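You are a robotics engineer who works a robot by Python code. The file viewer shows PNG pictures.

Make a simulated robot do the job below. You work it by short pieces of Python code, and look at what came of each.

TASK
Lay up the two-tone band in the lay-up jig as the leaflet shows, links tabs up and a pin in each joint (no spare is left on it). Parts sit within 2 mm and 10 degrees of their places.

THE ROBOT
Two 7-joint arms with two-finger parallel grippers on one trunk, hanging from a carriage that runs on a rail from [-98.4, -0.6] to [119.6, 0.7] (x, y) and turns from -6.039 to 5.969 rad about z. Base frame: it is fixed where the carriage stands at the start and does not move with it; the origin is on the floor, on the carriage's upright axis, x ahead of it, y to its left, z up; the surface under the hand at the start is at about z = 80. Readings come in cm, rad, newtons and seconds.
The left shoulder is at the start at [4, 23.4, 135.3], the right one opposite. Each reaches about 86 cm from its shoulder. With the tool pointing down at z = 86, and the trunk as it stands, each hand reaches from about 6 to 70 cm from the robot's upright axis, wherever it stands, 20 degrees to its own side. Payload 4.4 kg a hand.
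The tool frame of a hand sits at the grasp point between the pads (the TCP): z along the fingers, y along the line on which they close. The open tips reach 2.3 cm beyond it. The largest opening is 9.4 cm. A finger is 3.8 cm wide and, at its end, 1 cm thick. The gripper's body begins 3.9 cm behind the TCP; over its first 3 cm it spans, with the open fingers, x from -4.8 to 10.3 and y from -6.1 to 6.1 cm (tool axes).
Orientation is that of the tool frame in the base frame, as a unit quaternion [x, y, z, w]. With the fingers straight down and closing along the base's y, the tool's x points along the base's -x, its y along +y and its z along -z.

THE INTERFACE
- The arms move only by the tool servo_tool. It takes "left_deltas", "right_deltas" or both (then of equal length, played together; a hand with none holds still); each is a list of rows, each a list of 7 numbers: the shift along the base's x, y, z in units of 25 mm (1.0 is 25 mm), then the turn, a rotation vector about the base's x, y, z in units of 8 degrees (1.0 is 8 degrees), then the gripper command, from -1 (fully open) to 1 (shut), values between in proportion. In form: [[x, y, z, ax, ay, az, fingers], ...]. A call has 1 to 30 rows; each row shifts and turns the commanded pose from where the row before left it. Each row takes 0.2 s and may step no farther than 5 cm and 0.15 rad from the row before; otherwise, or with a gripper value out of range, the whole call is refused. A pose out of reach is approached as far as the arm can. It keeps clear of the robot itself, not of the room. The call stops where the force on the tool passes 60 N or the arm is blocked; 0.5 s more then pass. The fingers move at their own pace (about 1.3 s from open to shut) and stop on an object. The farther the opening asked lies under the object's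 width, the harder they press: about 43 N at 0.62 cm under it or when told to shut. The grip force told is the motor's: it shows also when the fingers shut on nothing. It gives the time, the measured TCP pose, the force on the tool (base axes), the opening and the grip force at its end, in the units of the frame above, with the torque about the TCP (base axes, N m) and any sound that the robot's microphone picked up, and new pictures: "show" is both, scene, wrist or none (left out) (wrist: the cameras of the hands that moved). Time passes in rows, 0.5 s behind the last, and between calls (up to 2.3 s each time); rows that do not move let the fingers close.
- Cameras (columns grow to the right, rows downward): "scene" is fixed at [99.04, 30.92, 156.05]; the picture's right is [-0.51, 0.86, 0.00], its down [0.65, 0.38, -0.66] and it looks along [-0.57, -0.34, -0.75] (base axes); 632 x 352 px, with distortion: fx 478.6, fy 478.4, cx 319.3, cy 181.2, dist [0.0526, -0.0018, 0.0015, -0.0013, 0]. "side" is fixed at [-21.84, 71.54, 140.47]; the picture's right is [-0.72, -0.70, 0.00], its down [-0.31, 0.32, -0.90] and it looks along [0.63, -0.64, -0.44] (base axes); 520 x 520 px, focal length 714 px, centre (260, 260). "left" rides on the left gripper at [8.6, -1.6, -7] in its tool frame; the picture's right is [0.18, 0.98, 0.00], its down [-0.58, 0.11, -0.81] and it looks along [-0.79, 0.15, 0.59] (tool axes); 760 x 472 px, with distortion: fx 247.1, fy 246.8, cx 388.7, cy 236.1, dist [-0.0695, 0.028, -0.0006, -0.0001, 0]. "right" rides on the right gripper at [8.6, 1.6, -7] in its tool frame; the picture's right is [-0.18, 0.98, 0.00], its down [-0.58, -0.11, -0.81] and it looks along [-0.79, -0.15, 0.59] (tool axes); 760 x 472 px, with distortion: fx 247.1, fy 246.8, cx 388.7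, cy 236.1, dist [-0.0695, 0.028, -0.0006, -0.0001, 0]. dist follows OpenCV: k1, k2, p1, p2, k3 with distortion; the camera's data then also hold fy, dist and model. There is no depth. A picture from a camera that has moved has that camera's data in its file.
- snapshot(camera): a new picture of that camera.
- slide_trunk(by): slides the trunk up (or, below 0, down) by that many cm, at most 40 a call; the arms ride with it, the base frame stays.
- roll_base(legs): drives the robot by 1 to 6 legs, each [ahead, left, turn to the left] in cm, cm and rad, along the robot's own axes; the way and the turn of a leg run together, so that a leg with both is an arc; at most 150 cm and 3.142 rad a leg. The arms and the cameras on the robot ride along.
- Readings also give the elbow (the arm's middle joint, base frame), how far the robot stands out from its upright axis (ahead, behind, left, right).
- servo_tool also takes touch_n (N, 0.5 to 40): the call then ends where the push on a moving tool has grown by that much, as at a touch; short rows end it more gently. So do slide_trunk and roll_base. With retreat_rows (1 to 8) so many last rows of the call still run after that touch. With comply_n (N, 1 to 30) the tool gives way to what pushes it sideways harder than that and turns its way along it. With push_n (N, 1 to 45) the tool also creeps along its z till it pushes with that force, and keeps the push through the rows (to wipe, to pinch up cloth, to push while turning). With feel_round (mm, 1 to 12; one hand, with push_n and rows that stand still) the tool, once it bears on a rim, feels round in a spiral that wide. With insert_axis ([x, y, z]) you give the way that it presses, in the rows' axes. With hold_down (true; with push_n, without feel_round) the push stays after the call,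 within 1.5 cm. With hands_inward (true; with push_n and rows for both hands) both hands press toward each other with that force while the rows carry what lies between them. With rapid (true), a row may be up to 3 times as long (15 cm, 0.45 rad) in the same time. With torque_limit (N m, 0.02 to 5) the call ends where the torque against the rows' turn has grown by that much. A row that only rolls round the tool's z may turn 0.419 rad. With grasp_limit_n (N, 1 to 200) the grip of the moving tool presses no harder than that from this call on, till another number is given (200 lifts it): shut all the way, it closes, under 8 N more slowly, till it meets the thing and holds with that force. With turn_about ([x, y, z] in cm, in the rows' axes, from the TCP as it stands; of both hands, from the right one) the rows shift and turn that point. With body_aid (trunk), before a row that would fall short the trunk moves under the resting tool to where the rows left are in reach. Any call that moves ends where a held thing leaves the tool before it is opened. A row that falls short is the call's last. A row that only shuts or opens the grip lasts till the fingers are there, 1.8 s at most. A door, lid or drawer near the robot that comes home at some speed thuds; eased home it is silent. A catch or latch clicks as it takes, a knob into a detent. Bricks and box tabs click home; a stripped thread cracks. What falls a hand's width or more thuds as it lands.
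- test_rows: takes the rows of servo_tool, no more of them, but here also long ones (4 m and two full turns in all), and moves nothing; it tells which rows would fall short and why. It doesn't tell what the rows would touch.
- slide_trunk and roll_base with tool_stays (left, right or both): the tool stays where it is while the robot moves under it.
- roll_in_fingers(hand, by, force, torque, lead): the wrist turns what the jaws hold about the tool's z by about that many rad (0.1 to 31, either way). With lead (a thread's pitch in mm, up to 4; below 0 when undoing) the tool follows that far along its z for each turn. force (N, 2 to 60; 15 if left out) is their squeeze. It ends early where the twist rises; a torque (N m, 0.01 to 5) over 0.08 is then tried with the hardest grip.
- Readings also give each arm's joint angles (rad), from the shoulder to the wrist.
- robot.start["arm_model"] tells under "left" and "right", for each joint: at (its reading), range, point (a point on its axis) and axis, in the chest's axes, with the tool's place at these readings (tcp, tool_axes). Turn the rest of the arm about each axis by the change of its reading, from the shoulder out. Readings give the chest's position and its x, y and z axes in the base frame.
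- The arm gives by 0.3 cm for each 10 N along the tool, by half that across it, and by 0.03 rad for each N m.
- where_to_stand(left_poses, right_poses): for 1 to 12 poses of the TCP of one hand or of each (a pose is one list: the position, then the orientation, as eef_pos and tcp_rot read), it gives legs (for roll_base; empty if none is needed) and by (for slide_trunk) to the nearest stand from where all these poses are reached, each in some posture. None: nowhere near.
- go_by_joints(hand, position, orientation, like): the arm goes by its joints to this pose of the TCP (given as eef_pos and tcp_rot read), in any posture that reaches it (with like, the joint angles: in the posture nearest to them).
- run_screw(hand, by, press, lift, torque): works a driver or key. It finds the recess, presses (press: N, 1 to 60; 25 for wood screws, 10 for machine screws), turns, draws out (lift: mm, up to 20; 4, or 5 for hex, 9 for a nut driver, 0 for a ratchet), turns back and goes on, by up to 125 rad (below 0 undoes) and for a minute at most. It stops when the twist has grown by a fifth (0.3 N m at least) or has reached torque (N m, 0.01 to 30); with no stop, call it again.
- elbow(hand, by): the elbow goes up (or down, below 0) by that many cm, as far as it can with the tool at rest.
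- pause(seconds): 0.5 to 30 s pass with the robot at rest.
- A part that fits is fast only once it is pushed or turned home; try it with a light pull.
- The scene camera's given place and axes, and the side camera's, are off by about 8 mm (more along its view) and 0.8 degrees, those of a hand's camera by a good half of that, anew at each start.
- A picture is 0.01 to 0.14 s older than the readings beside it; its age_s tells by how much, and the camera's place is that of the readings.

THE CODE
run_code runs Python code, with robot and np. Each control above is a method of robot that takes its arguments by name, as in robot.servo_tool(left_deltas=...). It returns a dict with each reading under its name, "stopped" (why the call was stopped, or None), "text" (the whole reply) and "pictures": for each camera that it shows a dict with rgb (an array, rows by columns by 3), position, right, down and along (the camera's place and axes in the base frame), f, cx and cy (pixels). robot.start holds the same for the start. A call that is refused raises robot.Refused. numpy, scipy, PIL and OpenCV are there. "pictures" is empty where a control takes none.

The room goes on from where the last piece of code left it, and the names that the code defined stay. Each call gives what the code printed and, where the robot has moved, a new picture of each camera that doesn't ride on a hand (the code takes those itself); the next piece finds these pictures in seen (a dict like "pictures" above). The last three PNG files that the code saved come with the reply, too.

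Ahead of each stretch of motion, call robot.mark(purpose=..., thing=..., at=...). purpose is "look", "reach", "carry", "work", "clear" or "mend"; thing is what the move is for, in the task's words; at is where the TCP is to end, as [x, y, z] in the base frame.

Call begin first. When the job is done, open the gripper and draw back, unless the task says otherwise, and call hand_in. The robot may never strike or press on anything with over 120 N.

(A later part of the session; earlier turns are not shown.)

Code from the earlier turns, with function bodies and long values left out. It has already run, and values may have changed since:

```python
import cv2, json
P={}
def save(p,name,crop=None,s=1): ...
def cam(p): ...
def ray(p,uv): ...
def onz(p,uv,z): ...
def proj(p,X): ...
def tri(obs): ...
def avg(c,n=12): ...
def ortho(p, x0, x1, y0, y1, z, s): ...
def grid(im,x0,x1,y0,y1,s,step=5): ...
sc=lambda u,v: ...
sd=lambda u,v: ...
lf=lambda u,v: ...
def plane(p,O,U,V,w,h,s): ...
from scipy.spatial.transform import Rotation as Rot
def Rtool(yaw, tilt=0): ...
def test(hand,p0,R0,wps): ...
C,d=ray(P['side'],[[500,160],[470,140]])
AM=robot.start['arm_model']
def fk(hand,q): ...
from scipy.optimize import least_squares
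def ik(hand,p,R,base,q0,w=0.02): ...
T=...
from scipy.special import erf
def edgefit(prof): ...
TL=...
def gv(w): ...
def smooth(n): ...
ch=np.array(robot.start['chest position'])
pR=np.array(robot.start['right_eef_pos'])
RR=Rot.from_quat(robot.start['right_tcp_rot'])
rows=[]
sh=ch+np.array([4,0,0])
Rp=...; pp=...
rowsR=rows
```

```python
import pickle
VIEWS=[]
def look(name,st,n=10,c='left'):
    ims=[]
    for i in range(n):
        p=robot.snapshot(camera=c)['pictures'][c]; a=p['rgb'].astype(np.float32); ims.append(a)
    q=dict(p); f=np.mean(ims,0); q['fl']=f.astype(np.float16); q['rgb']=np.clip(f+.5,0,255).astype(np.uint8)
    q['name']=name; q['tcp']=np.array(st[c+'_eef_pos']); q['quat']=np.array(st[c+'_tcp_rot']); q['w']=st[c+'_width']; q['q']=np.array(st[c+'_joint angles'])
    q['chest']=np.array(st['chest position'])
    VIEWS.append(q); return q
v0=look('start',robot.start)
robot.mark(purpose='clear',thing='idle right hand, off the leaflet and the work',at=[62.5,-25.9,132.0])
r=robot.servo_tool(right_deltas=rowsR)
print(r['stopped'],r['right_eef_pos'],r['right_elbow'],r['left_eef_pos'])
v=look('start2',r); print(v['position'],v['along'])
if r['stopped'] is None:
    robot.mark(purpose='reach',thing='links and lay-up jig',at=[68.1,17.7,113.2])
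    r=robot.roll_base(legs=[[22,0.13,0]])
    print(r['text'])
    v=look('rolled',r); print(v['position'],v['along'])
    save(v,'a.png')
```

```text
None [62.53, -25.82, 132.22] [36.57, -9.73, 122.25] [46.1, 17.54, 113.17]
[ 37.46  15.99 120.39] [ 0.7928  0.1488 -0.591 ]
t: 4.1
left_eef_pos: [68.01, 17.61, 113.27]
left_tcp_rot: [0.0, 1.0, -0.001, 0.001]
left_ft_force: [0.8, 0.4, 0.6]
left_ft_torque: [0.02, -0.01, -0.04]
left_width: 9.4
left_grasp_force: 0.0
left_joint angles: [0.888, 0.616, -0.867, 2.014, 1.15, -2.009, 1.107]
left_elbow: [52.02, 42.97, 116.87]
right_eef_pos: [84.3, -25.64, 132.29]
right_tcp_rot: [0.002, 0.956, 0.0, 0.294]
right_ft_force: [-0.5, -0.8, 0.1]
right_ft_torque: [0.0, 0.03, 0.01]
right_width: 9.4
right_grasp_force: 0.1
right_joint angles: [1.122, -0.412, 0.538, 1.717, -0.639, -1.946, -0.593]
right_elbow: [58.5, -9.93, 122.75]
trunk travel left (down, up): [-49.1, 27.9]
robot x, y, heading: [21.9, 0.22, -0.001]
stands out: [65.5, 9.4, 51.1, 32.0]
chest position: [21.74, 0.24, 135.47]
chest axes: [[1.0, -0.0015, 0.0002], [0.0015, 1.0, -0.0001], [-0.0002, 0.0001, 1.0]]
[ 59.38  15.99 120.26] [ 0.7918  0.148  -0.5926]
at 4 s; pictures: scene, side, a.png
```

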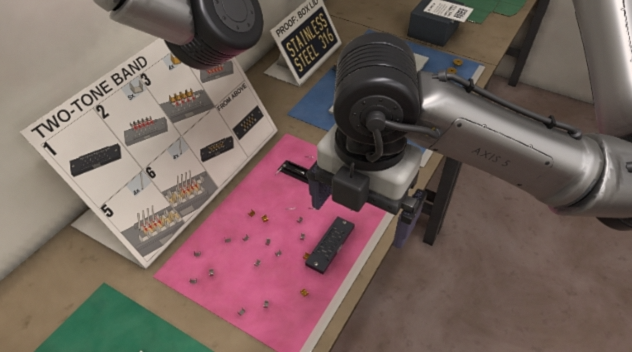

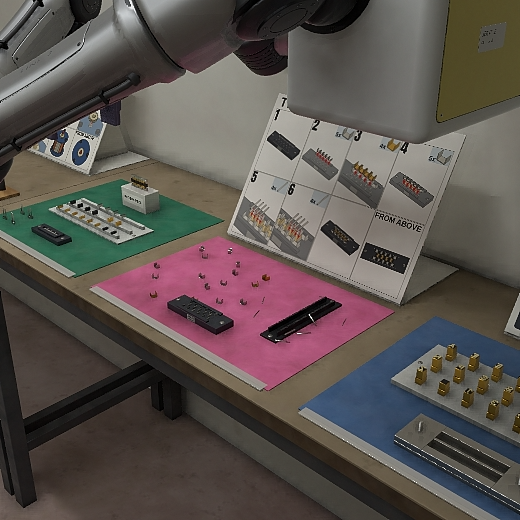

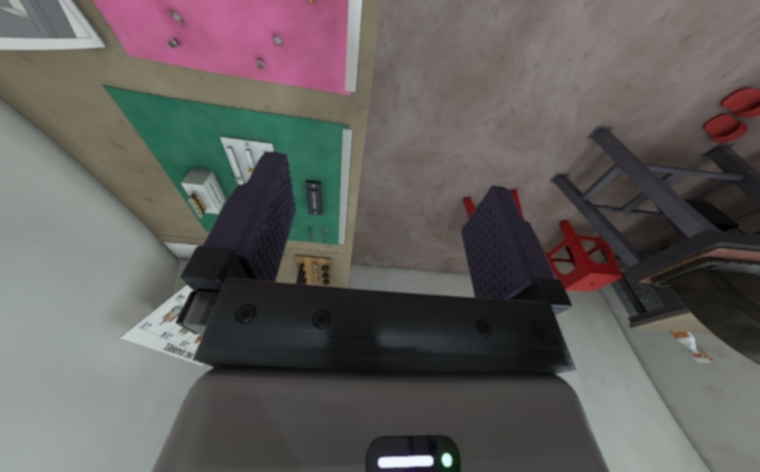

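```python
class H: pass
H.p=np.array([68.01,17.61,113.27]); H.R=Rtool(180); H.w=9.4; H.st=r
LOG=[]
def rows_for(poses):
    rows=[];pp=H.p.copy();Rp=H.R
    for p,R,w in poses:
        rows.append([float(v) for v in list((np.array(p)-pp)/2.5)+list(np.degrees((R*Rp.inv()).as_rotvec())/8)+[gv(w)]]);pp=np.array(p,float);Rp=R
    return rows
def seg(p0,R0,p1,R1,w,n=None,vmax=3.0,wmax=0.13,ctrl=None):
    p0=np.array(p0,float);p1=np.array(p1,float);rv=(R1*R0.inv()).as_rotvec()
    cp=[p0]+([np.array(c,float) for c in ctrl] if ctrl is not None else [])+[p1]
    def bez(s):
        q=list(cp)
        while len(q)>1: q=[(1-s)*a+s*b for a,b in zip(q[:-1],q[1:])]
        return q[0]
    def make(n): return [(bez(s),Rot.from_rotvec(rv*s)*R0,w) for s in smooth(n)]
    if n is None:
        n=2
        while True:
            ps=make(n);pts=np.array([p0]+[a[0] for a in ps]);ss=np.diff(np.r_[0,smooth(n)])
            if np.linalg.norm(np.diff(pts,axis=0),axis=1).max()<=vmax and ss.max()*np.linalg.norm(rv)<=wmax: break
            n+=1
    return make(n)
def run(poses,**kw):
    rows=rows_for(poses)
    r=robot.servo_tool(left_deltas=rows,**kw)
    H.p=np.array(poses[-1][0],float);H.R=poses[-1][1];H.w=poses[-1][2];H.st=r
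    e=np.degrees((Rot.from_quat(r['left_tcp_rot'])*H.R.inv()).as_rotvec())
    LOG.append((H.p.copy(),H.R,r))
    print('t',r['t'],'stop',r['stopped'],'cmd',np.round(H.p,2),'read',r['left_eef_pos'],'rot err',np.round(e,2),'w',r['left_width'],'gf',r['left_grasp_force'],'F',r['left_ft_force'])
    return r
ps=seg(H.p,H.R,[60,8,97],Rtool(125),4.0)
print(len(ps),robot.test_rows(left_deltas=rows_for(ps+seg([60,8,97],Rtool(125),[55,1,87],Rtool(90),4)))['text'])
robot.mark(purpose='reach',thing='first steel link',at=[60,8,97])
r=run(ps); print(r['text'])
v=look('mid',r); print(v['position'])
save(v,'a.png',s=2)
```

```text
12 every row is in reach
t 6.7 stop None cmd [60.  8. 97.] read [59.91, 8.1, 96.82] rot err [ 0.15  0.05 -0.03] w 4.01 gf 0.0 F [0.1, -0.1, -0.3]
t: 6.7
left_eef_pos: [59.91, 8.1, 96.82]
left_tcp_rot: [0.462, 0.887, 0.001, -0.001]
left_ft_force: [0.1, -0.1, -0.3]
left_ft_torque: [0.02, 0.01, -0.01]
left_width: 4.01
left_grasp_force: 0.0
left_joint angles: [0.862, 0.527, -1.415, 1.99, 0.93, -1.614, 0.442]
left_elbow: [51.87, 39.85, 113.94]
right_eef_pos: [84.34, -25.63, 132.27]
right_tcp_rot: [0.002, 0.956, 0.0, 0.294]
right_ft_force: [0.2, -0.4, -0.7]
right_ft_torque: [-0.01, 0.03, -0.01]
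right_width: 9.4
right_grasp_force: 0.0
right_joint angles: [1.122, -0.412, 0.538, 1.717, -0.639, -1.946, -0.593]
right_elbow: [58.77, -9.75, 122.71]
left joints allow a turn about the tool's z of: [3.84, -2.967]
trunk travel left (down, up): [-49.1, 27.9]
robot x, y, heading: [21.95, 0.22, -0.001]
stands out: [65.5, 9.4, 46.4, 32.0]
chest position: [21.77, 0.25, 135.46]
chest axes: [[1.0, -0.0015, 0.0], [0.0015, 1.0, -0.0001], [0.0, 0.0001, 1.0]]
[ 53.81  14.1  103.98]
at 7 s; pictures: scene, side, a.png
```

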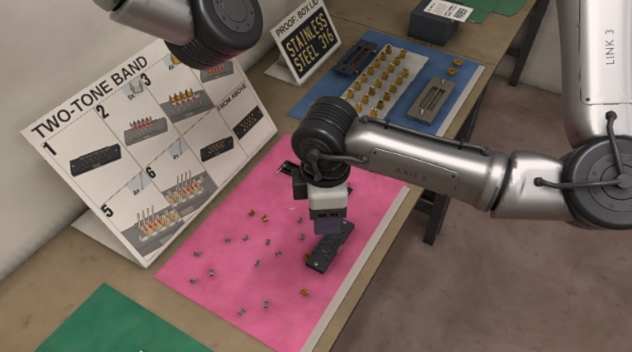

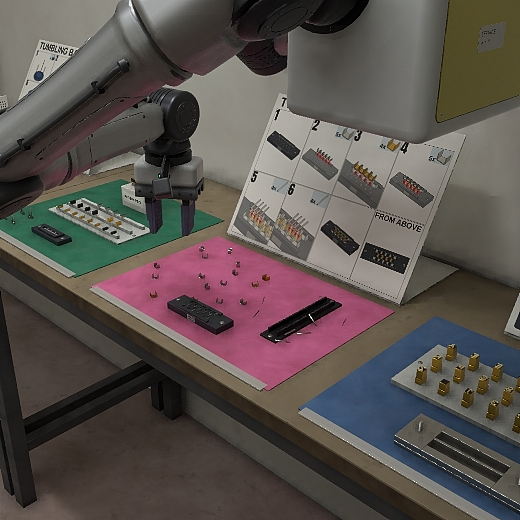

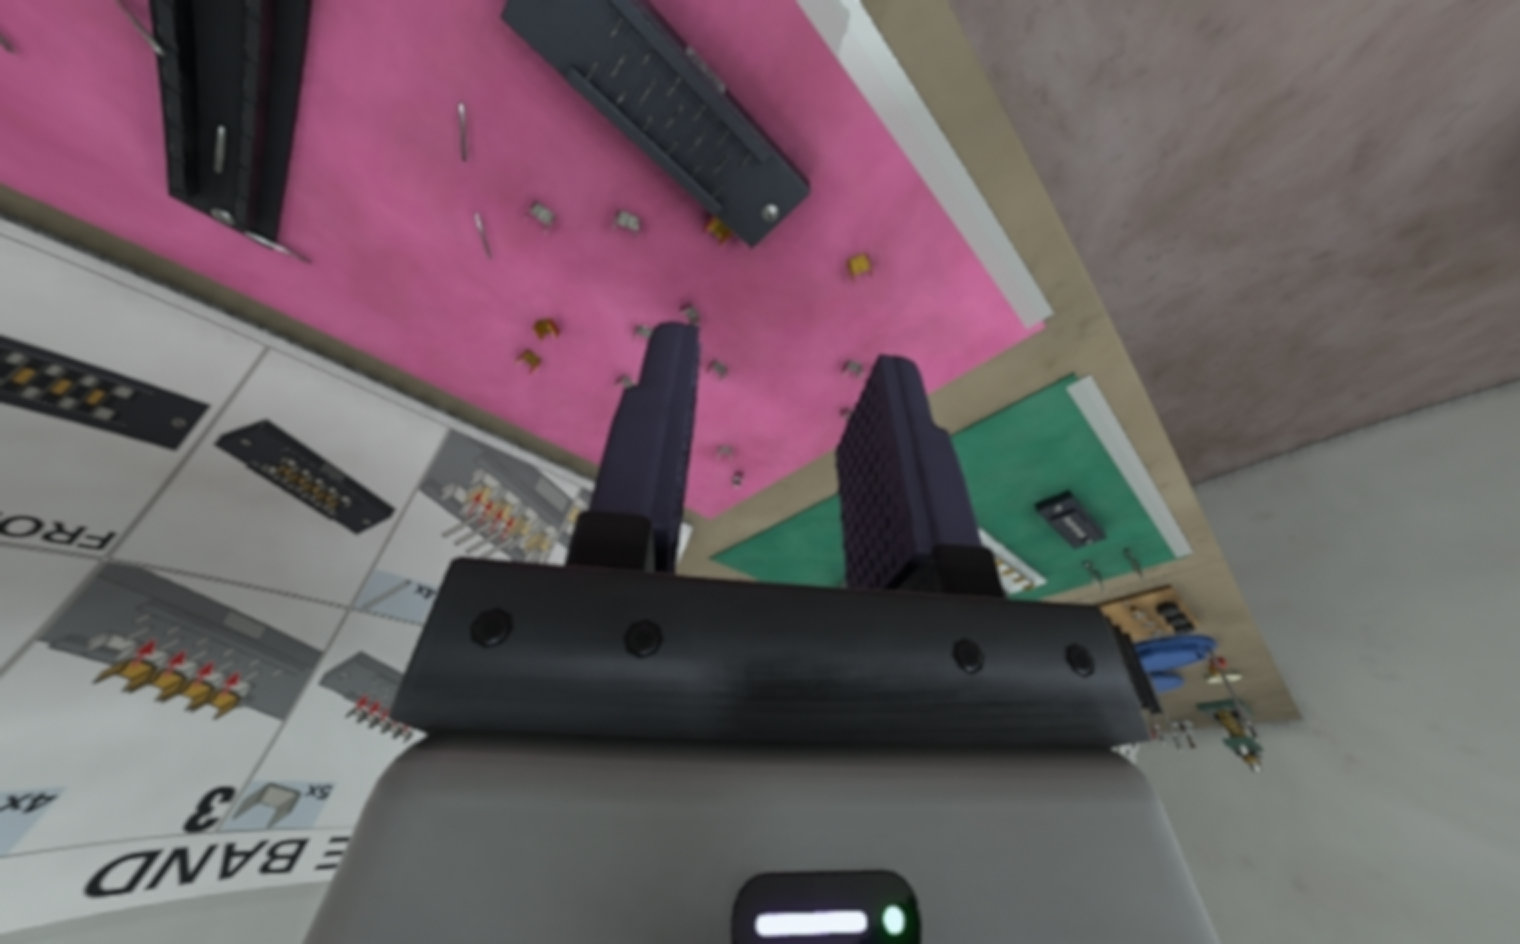

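```python
def sharp(v,sig=0.8,lam=0.01):
    f=v['fl'].astype(np.float32);h,w=f.shape[:2]
    g=np.pad(f,((16,16),(16,16),(0,0)),'reflect')
    fy=np.fft.fftfreq(h+32)[:,None];fx=np.fft.rfftfreq(w+32)[None,:]
    G=np.exp(-2*np.pi**2*sig**2*(fx**2+fy**2));Wf=G*(1+lam)/(G*G+lam)
    o=np.stack([np.fft.irfft2(np.fft.rfft2(g[...,k])*Wf,g.shape[:2]) for k in range(3)],-1)[16:-16,16:-16]
    q=dict(v);q['rgb']=np.clip(o,0,255).astype(np.uint8);return q
def osave(v,name,x0,x1,y0,y1,z,s,step=1,gam=1):
    im=ortho(v,x0,x1,y0,y1,z,s)
    if gam!=1: im=(255*(im/255.)**gam).astype(np.uint8)
    save(grid(im,x0,x1,y0,y1,s,step),name)
vs=sharp(v)
osave(vs,'a.png',36,72,-14,12,80.3,40,2)
osave(vs,'b.png',48,63,3,10,81.5,90,1,0.6)
print(tri([(VIEWS[0],lf(618,252)),(v,lf(770,212))]), tri([(VIEWS[0],lf(633,301)),(v,lf(860,265))]),tri([(VIEWS[0],lf(686,387)),(v,lf(1031,328))]))
```

```text
(array([60.69349228,  7.00386842, 82.76864992]), [array([-0.83,  0.3 ]), array([ 0.67, -1.71])]) (array([65.94206468,  7.88068749, 81.72371375]), [array([-0.36,  0.14]), array([ 0.32, -0.72])]) (array([ 41.51845793,  15.37617909, 116.44130444]), [array([-14.76,   2.21]), array([-4.2 ,  4.08])])
at 7 s; pictures: a.png, b.png
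```

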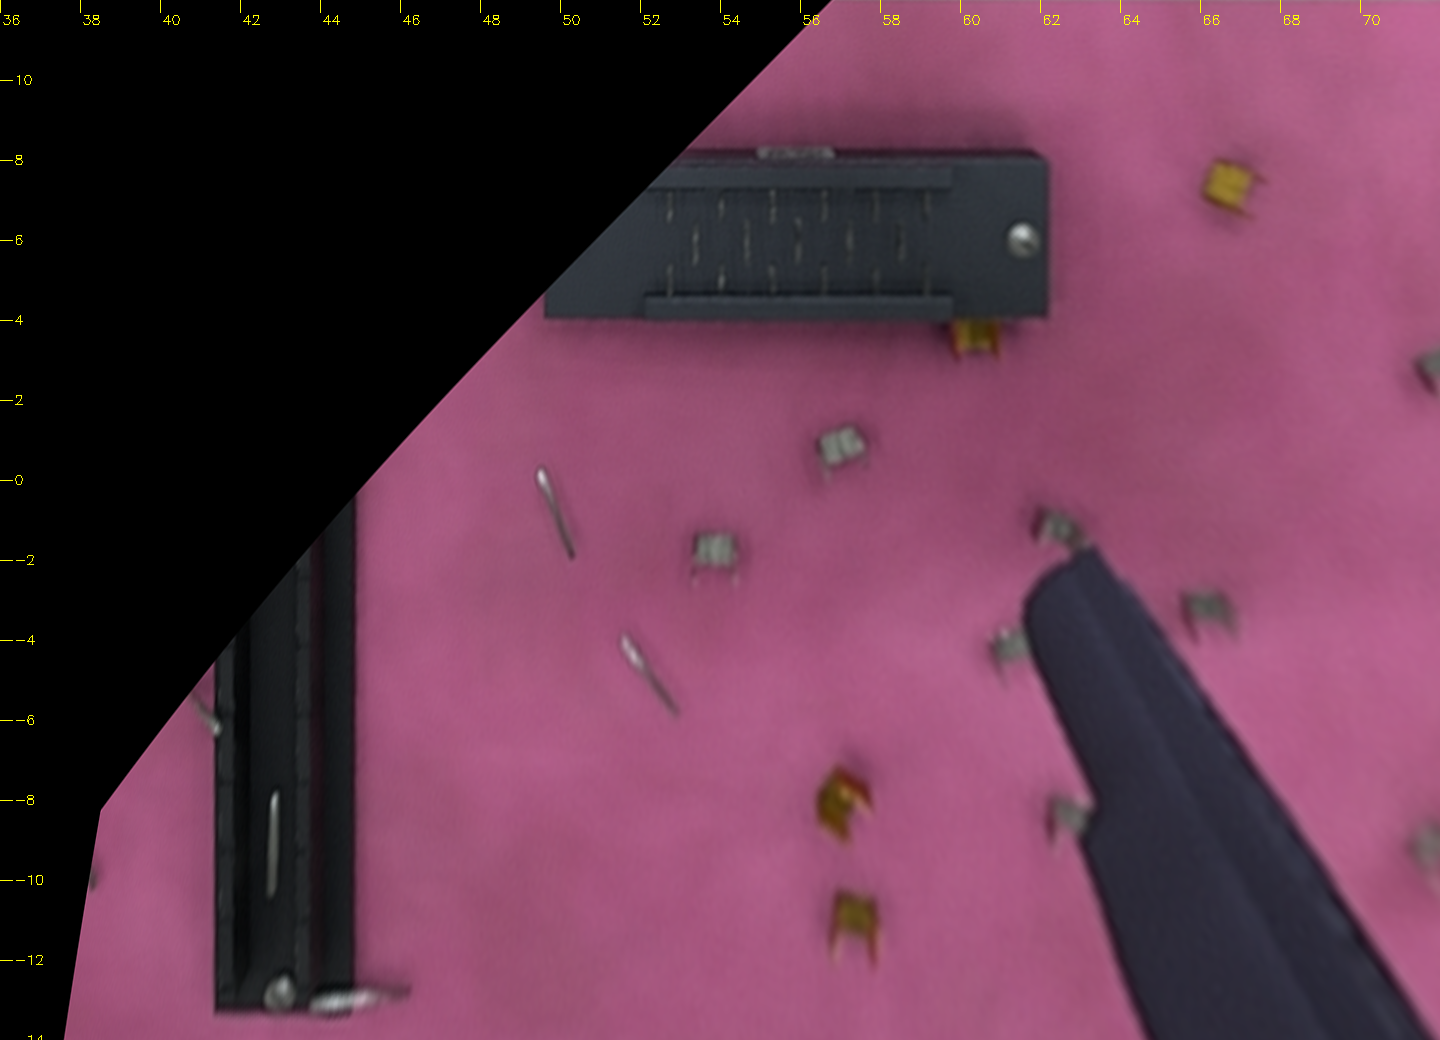

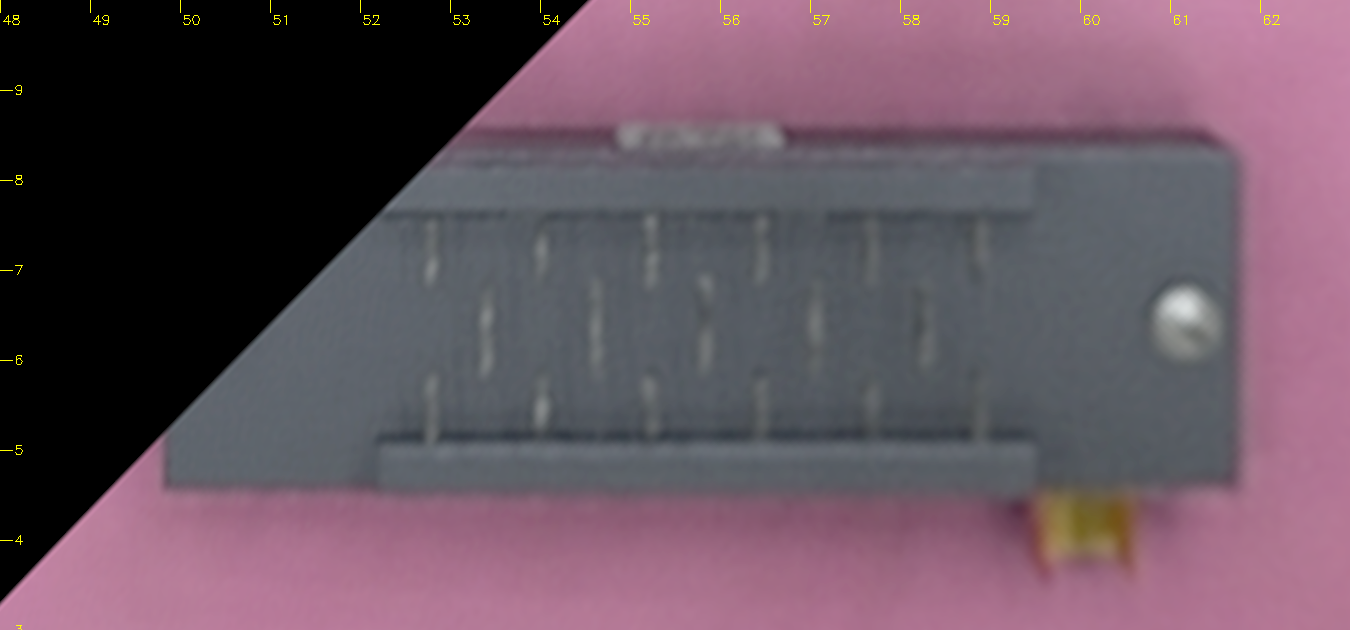

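```python
robot.mark(purpose='reach',thing='first steel link',at=[55.2,2.5,88.5])
r=run(seg(H.p,H.R,[55.2,2.5,88.5],Rtool(92),2.6))
v=look('h1',r); print(v['position'])
vs=sharp(v)
save(vs,'a.png',(100,0,660,300),2.8)
osave(vs,'b.png',48.5,62.5,3.5,9.5,82.3,110,1,0.6)
```

```text
t 8.5 stop None cmd [55.2  2.5 88.5] read [55.16, 2.59, 88.43] rot err [ 0.16 -0.16  0.11] w 2.6 gf 0.1 F [-0.3, 0.3, 0.1]
[53.19 10.99 95.4 ]
at 9 s; pictures: scene, side, a.png, b.png
```

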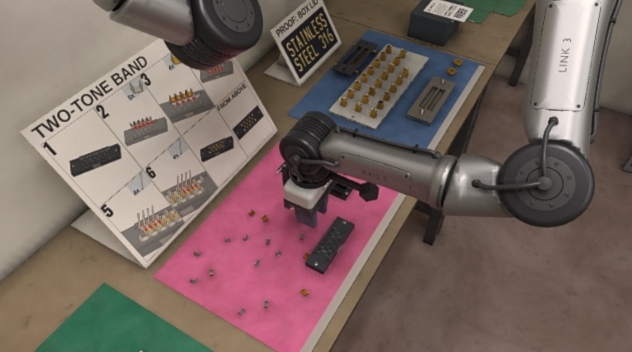

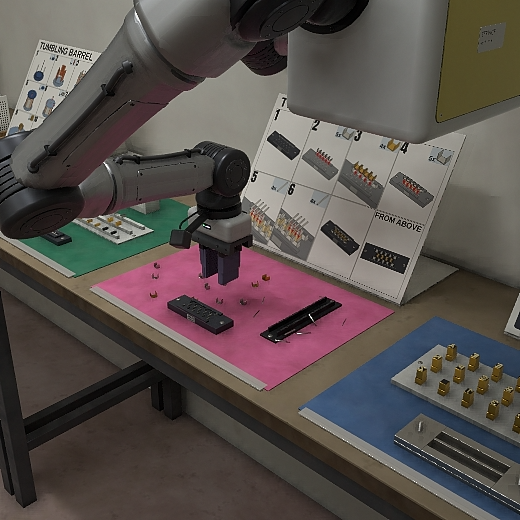

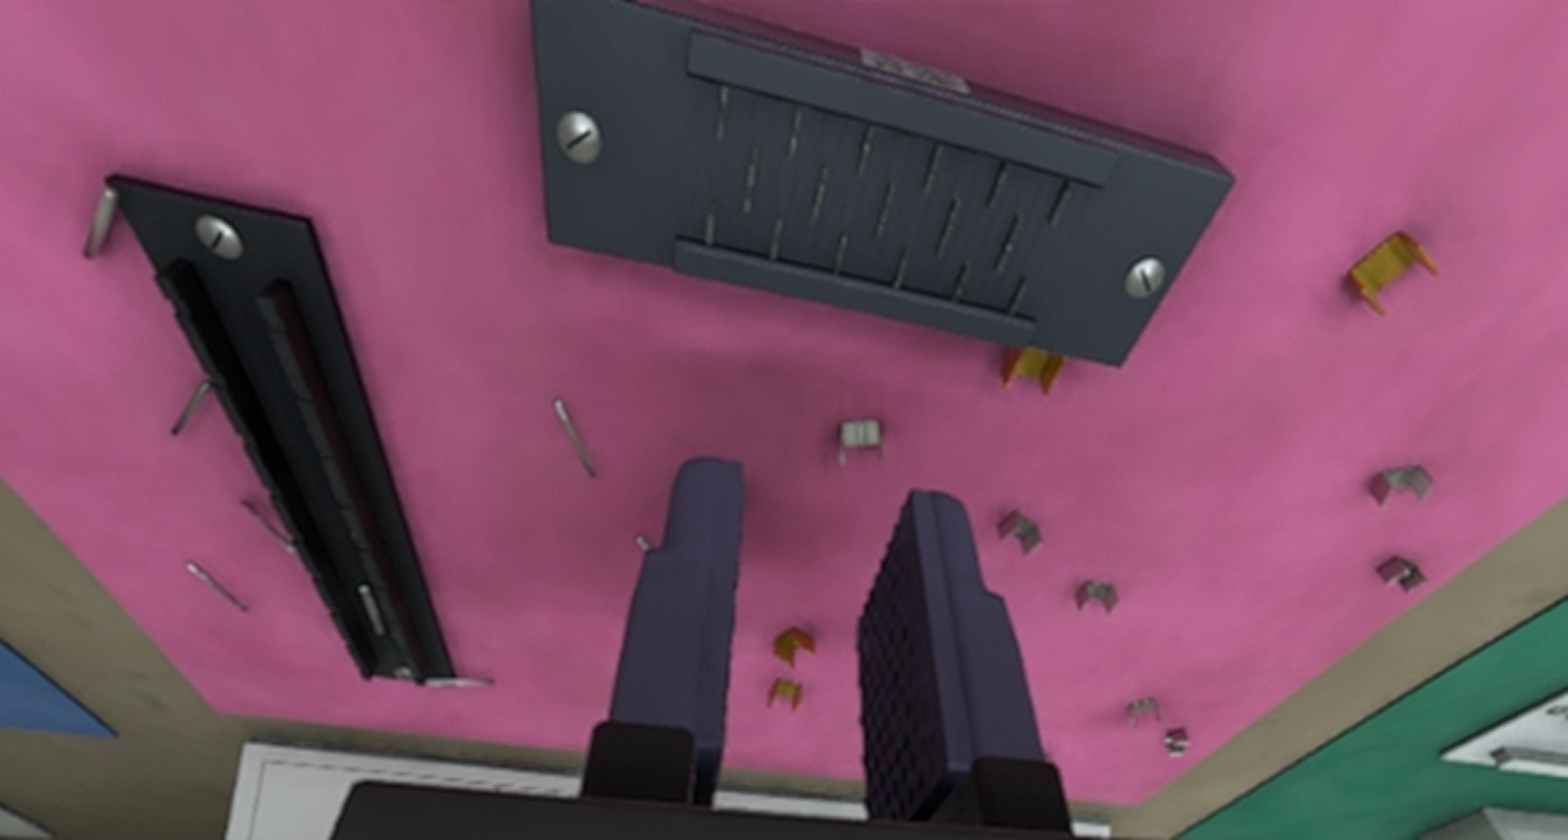

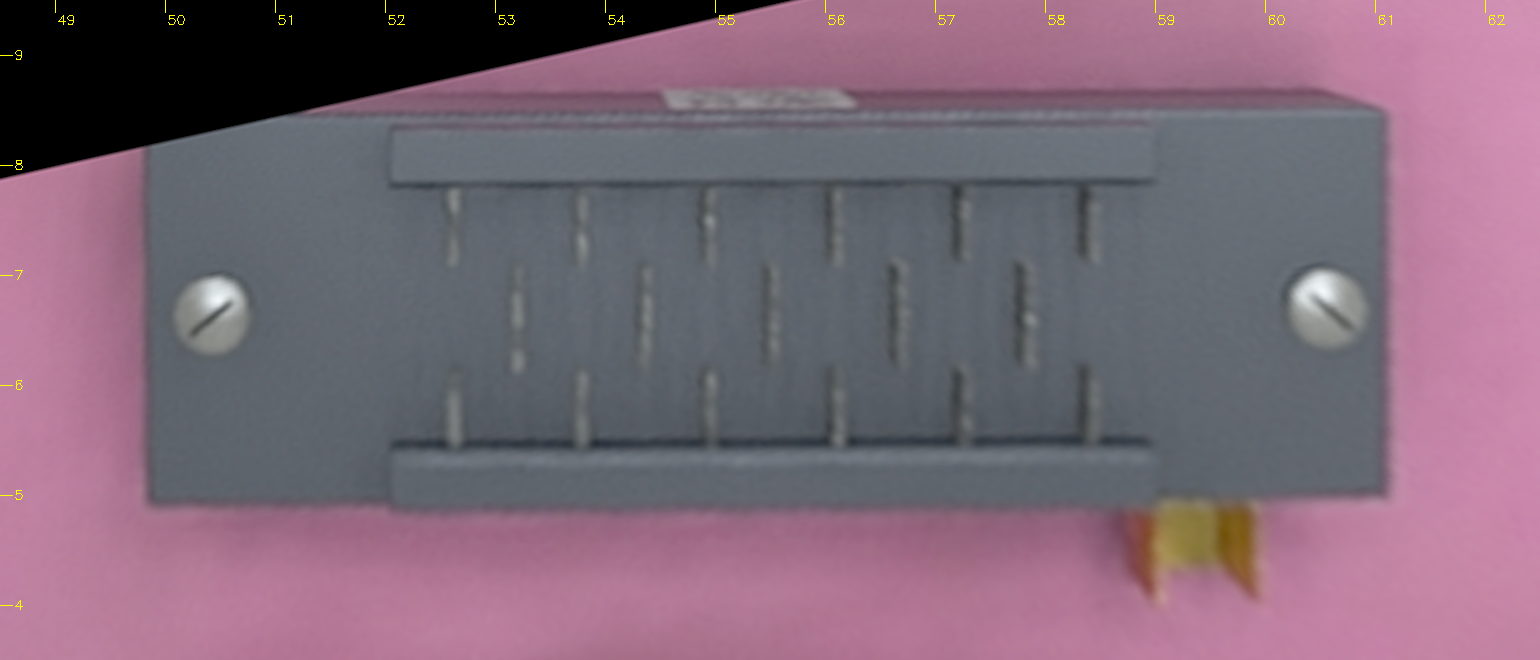

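```python
def orthof(v,x0,x1,y0,y1,z,s,ch=None):
    q=dict(v); f=v['fl'].astype(np.float32); q['rgb']=f.mean(2) if ch is None else f[...,ch]
    return ortho(q,x0,x1,y0,y1,z,s)
ims=[]
for vv in [VIEWS[0],VIEWS[3],VIEWS[4]]:
    a=np.log(orthof(vv,44,76,-16,12,80.8,16)+5)
    a=cv2.GaussianBlur(a,(0,0),1)-cv2.GaussianBlur(a,(0,0),8)
    ims.append(np.clip(128+a*4000,0,255).astype(np.uint8))
save(np.hstack(ims),'a.png')
ims=[]
for vv,box in [(VIEWS[0],(250,140,310,220)),(VIEWS[3],(310,145,370,225)),(VIEWS[4],(325,145,385,225)),(VIEWS[0],(455,175,515,255)),(VIEWS[3],(410,165,470,245)),(VIEWS[4],(398,160,458,240))]:
    im=sharp(vv)['rgb'][box[1]:box[3],box[0]:box[2]]
    im=(255*(im/255.)**.6).astype(np.uint8)
    ims.append(cv2.resize(im,None,fx=8,fy=8,interpolation=cv2.INTER_CUBIC))
save(np.vstack([np.hstack(ims[:3]),np.hstack(ims[3:])]),'b.png')
```

```text
code13:7: RuntimeWarning: invalid value encountered in log
  a=np.log(orthof(vv,44,76,-16,12,80.8,16)+5)
code13:9: RuntimeWarning: invalid value encountered in cast
  ims.append(np.clip(128+a*4000,0,255).astype(np.uint8))
at 9 s; pictures: a.png, b.png
```

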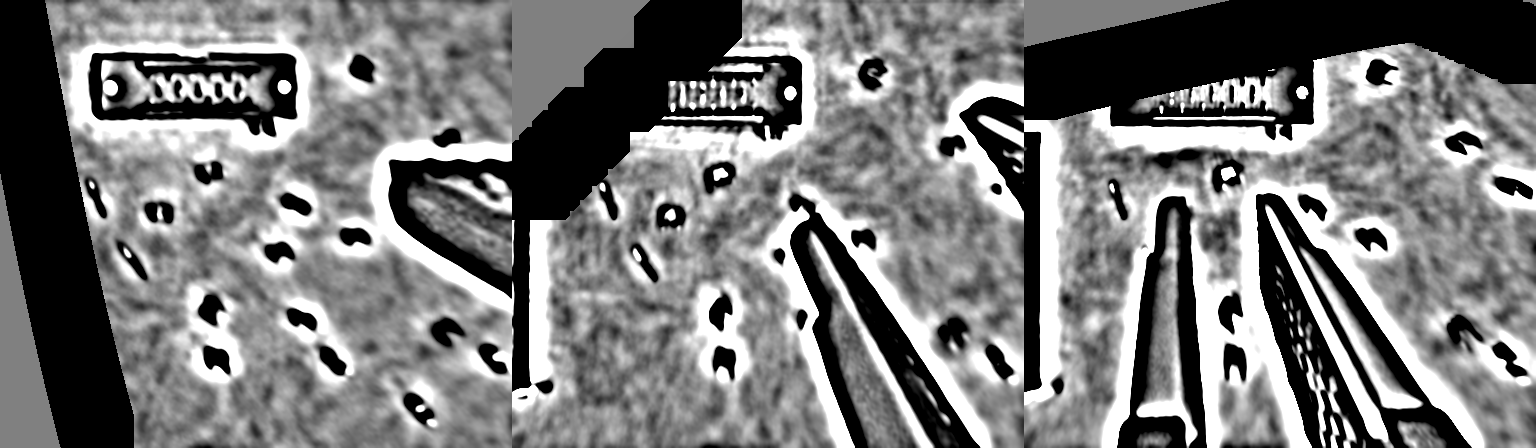

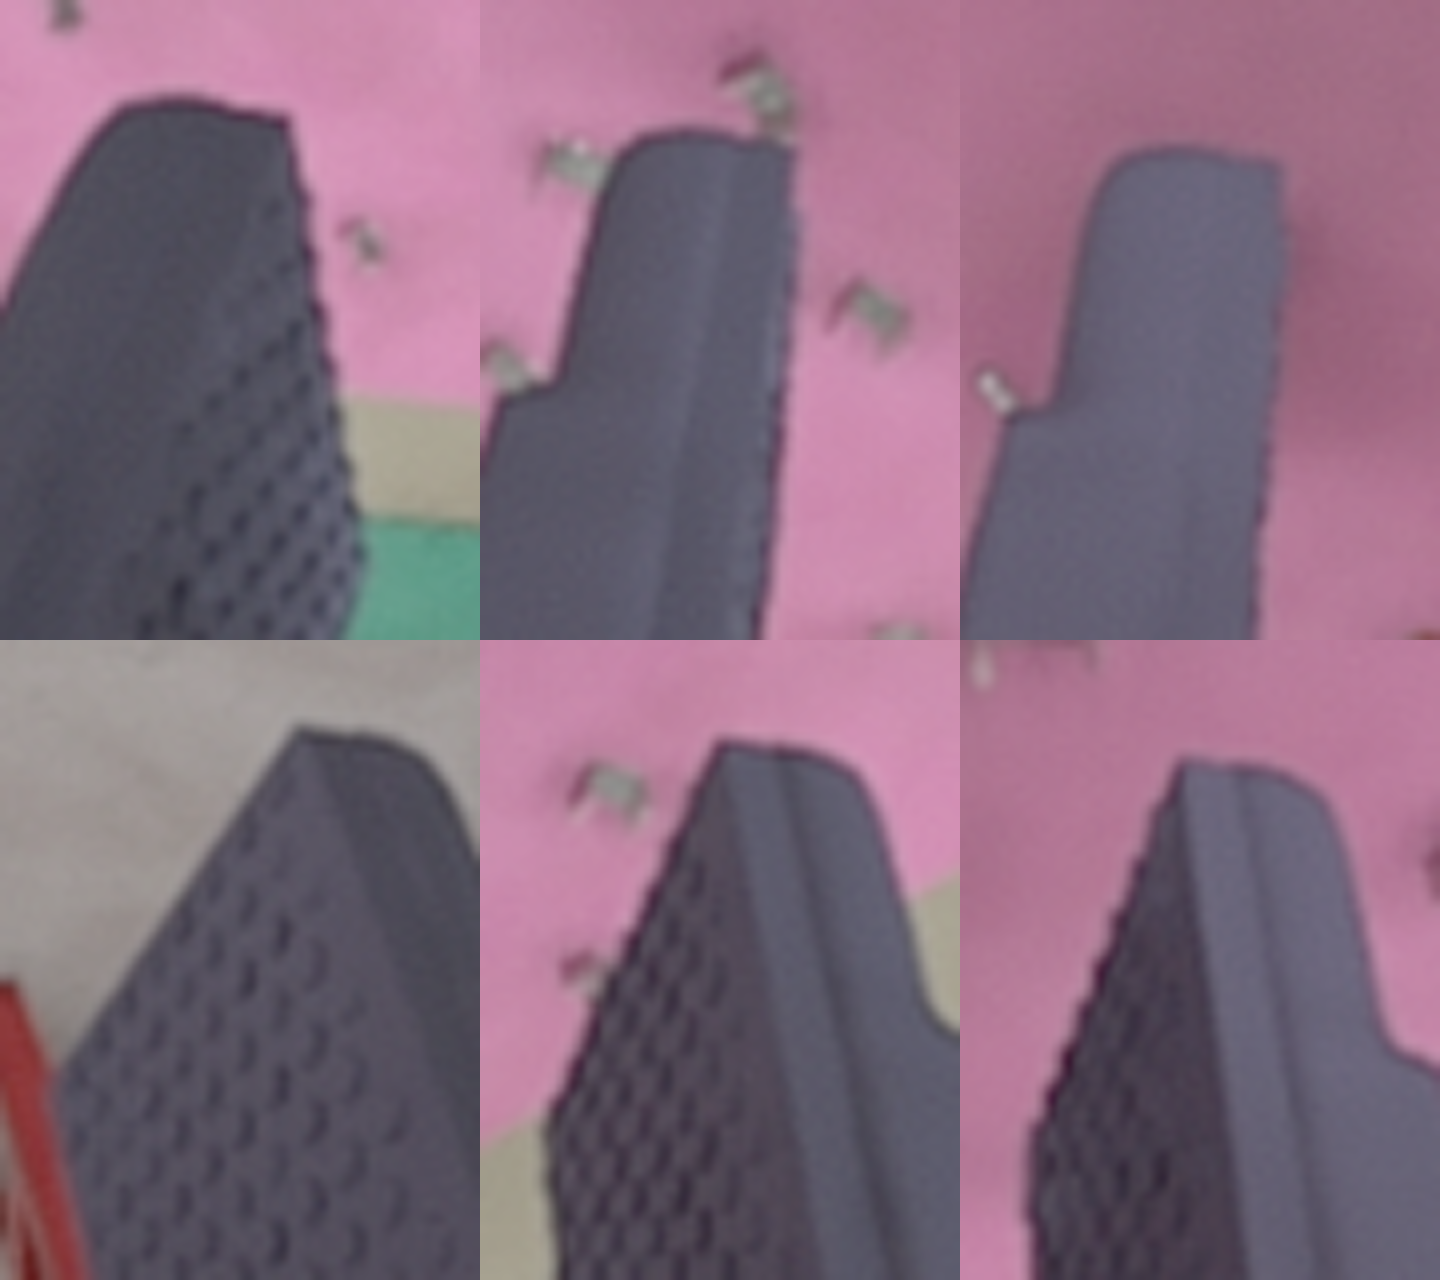

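```python
from scipy.ndimage import map_coordinates
for vv in VIEWS:
    Rt=Rot.from_quat(vv['quat']).as_matrix();Rc=np.array([vv['right'],vv['down'],vv['along']])
    print(vv['name'],np.round(Rt.T@(vv['position']-vv['tcp']),2),np.round(Rc@Rt,4).tolist())
    a,b,_=fk('left',vv['q']);print('   fk cam',np.round(a+b@np.array([8.6,-1.6,-7])-vv['position']+vv['chest'],2),'fk tcp',np.round(a+vv['chest']-vv['tcp'],2))
al=np.array([-8.6,1.6,6.4]);al/=np.linalg.norm(al);ri=np.array([1.6,8.6,0]);ri/=np.linalg.norm(ri);MR=np.array([ri,np.cross(al,ri),al]);MT=np.array([8.6,-1.6,-7.])
print(np.round(MR,4))
vs=sharp(VIEWS[4])
osave(vs,'a.png',30,80,-21,17,80.9,28,2)
vs=sharp(VIEWS[3])
osave(vs,'b.png',30,80,-21,17,80.9,28,2)
```

```text
start [ 8.63 -1.55 -7.24] [[0.1829, 0.9832, -0.0015], [-0.5824, 0.1071, -0.8059], [-0.792, 0.1483, 0.5922]]
   fk cam [ 0.   -0.15 -0.14] fk tcp [-0.04 -0.08  0.09]
start2 [ 8.63 -1.55 -7.23] [[0.1829, 0.9831, -0.0016], [-0.5825, 0.1071, -0.8058], [-0.7919, 0.1484, 0.5923]]
   fk cam [-0.04 -0.04 -0.26] fk tcp [-0.08  0.04 -0.04]
rolled [ 8.62 -1.63 -7.  ] [[0.1837, 0.983, -0.0025], [-0.5842, 0.1071, -0.8045], [-0.7906, 0.1492, 0.5939]]
   fk cam [-0.17  0.21  0.05] fk tcp [-0.2   0.22  0.04]
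mid [ 8.43 -1.55 -7.14] [[0.1842, 0.9829, 0.0001], [-0.5821, 0.1091, -0.8059], [-0.7921, 0.1484, 0.5922]]
   fk cam [-0.23  0.19  0.06] fk tcp [-0.08  0.09  0.2 ]
h1 [ 8.49 -1.64 -6.95] [[0.1846, 0.9828, 0.0012], [-0.58, 0.1099, -0.8072], [-0.7935, 0.1483, 0.5902]]
   fk cam [-0.09  0.27  0.13] fk tcp [-0.12  0.17  0.06]
[[ 0.1829  0.9831  0.    ]
 [-0.5805  0.108  -0.8071]
 [-0.7934  0.1476  0.5905]]
at 9 s; pictures: a.png, b.png
```

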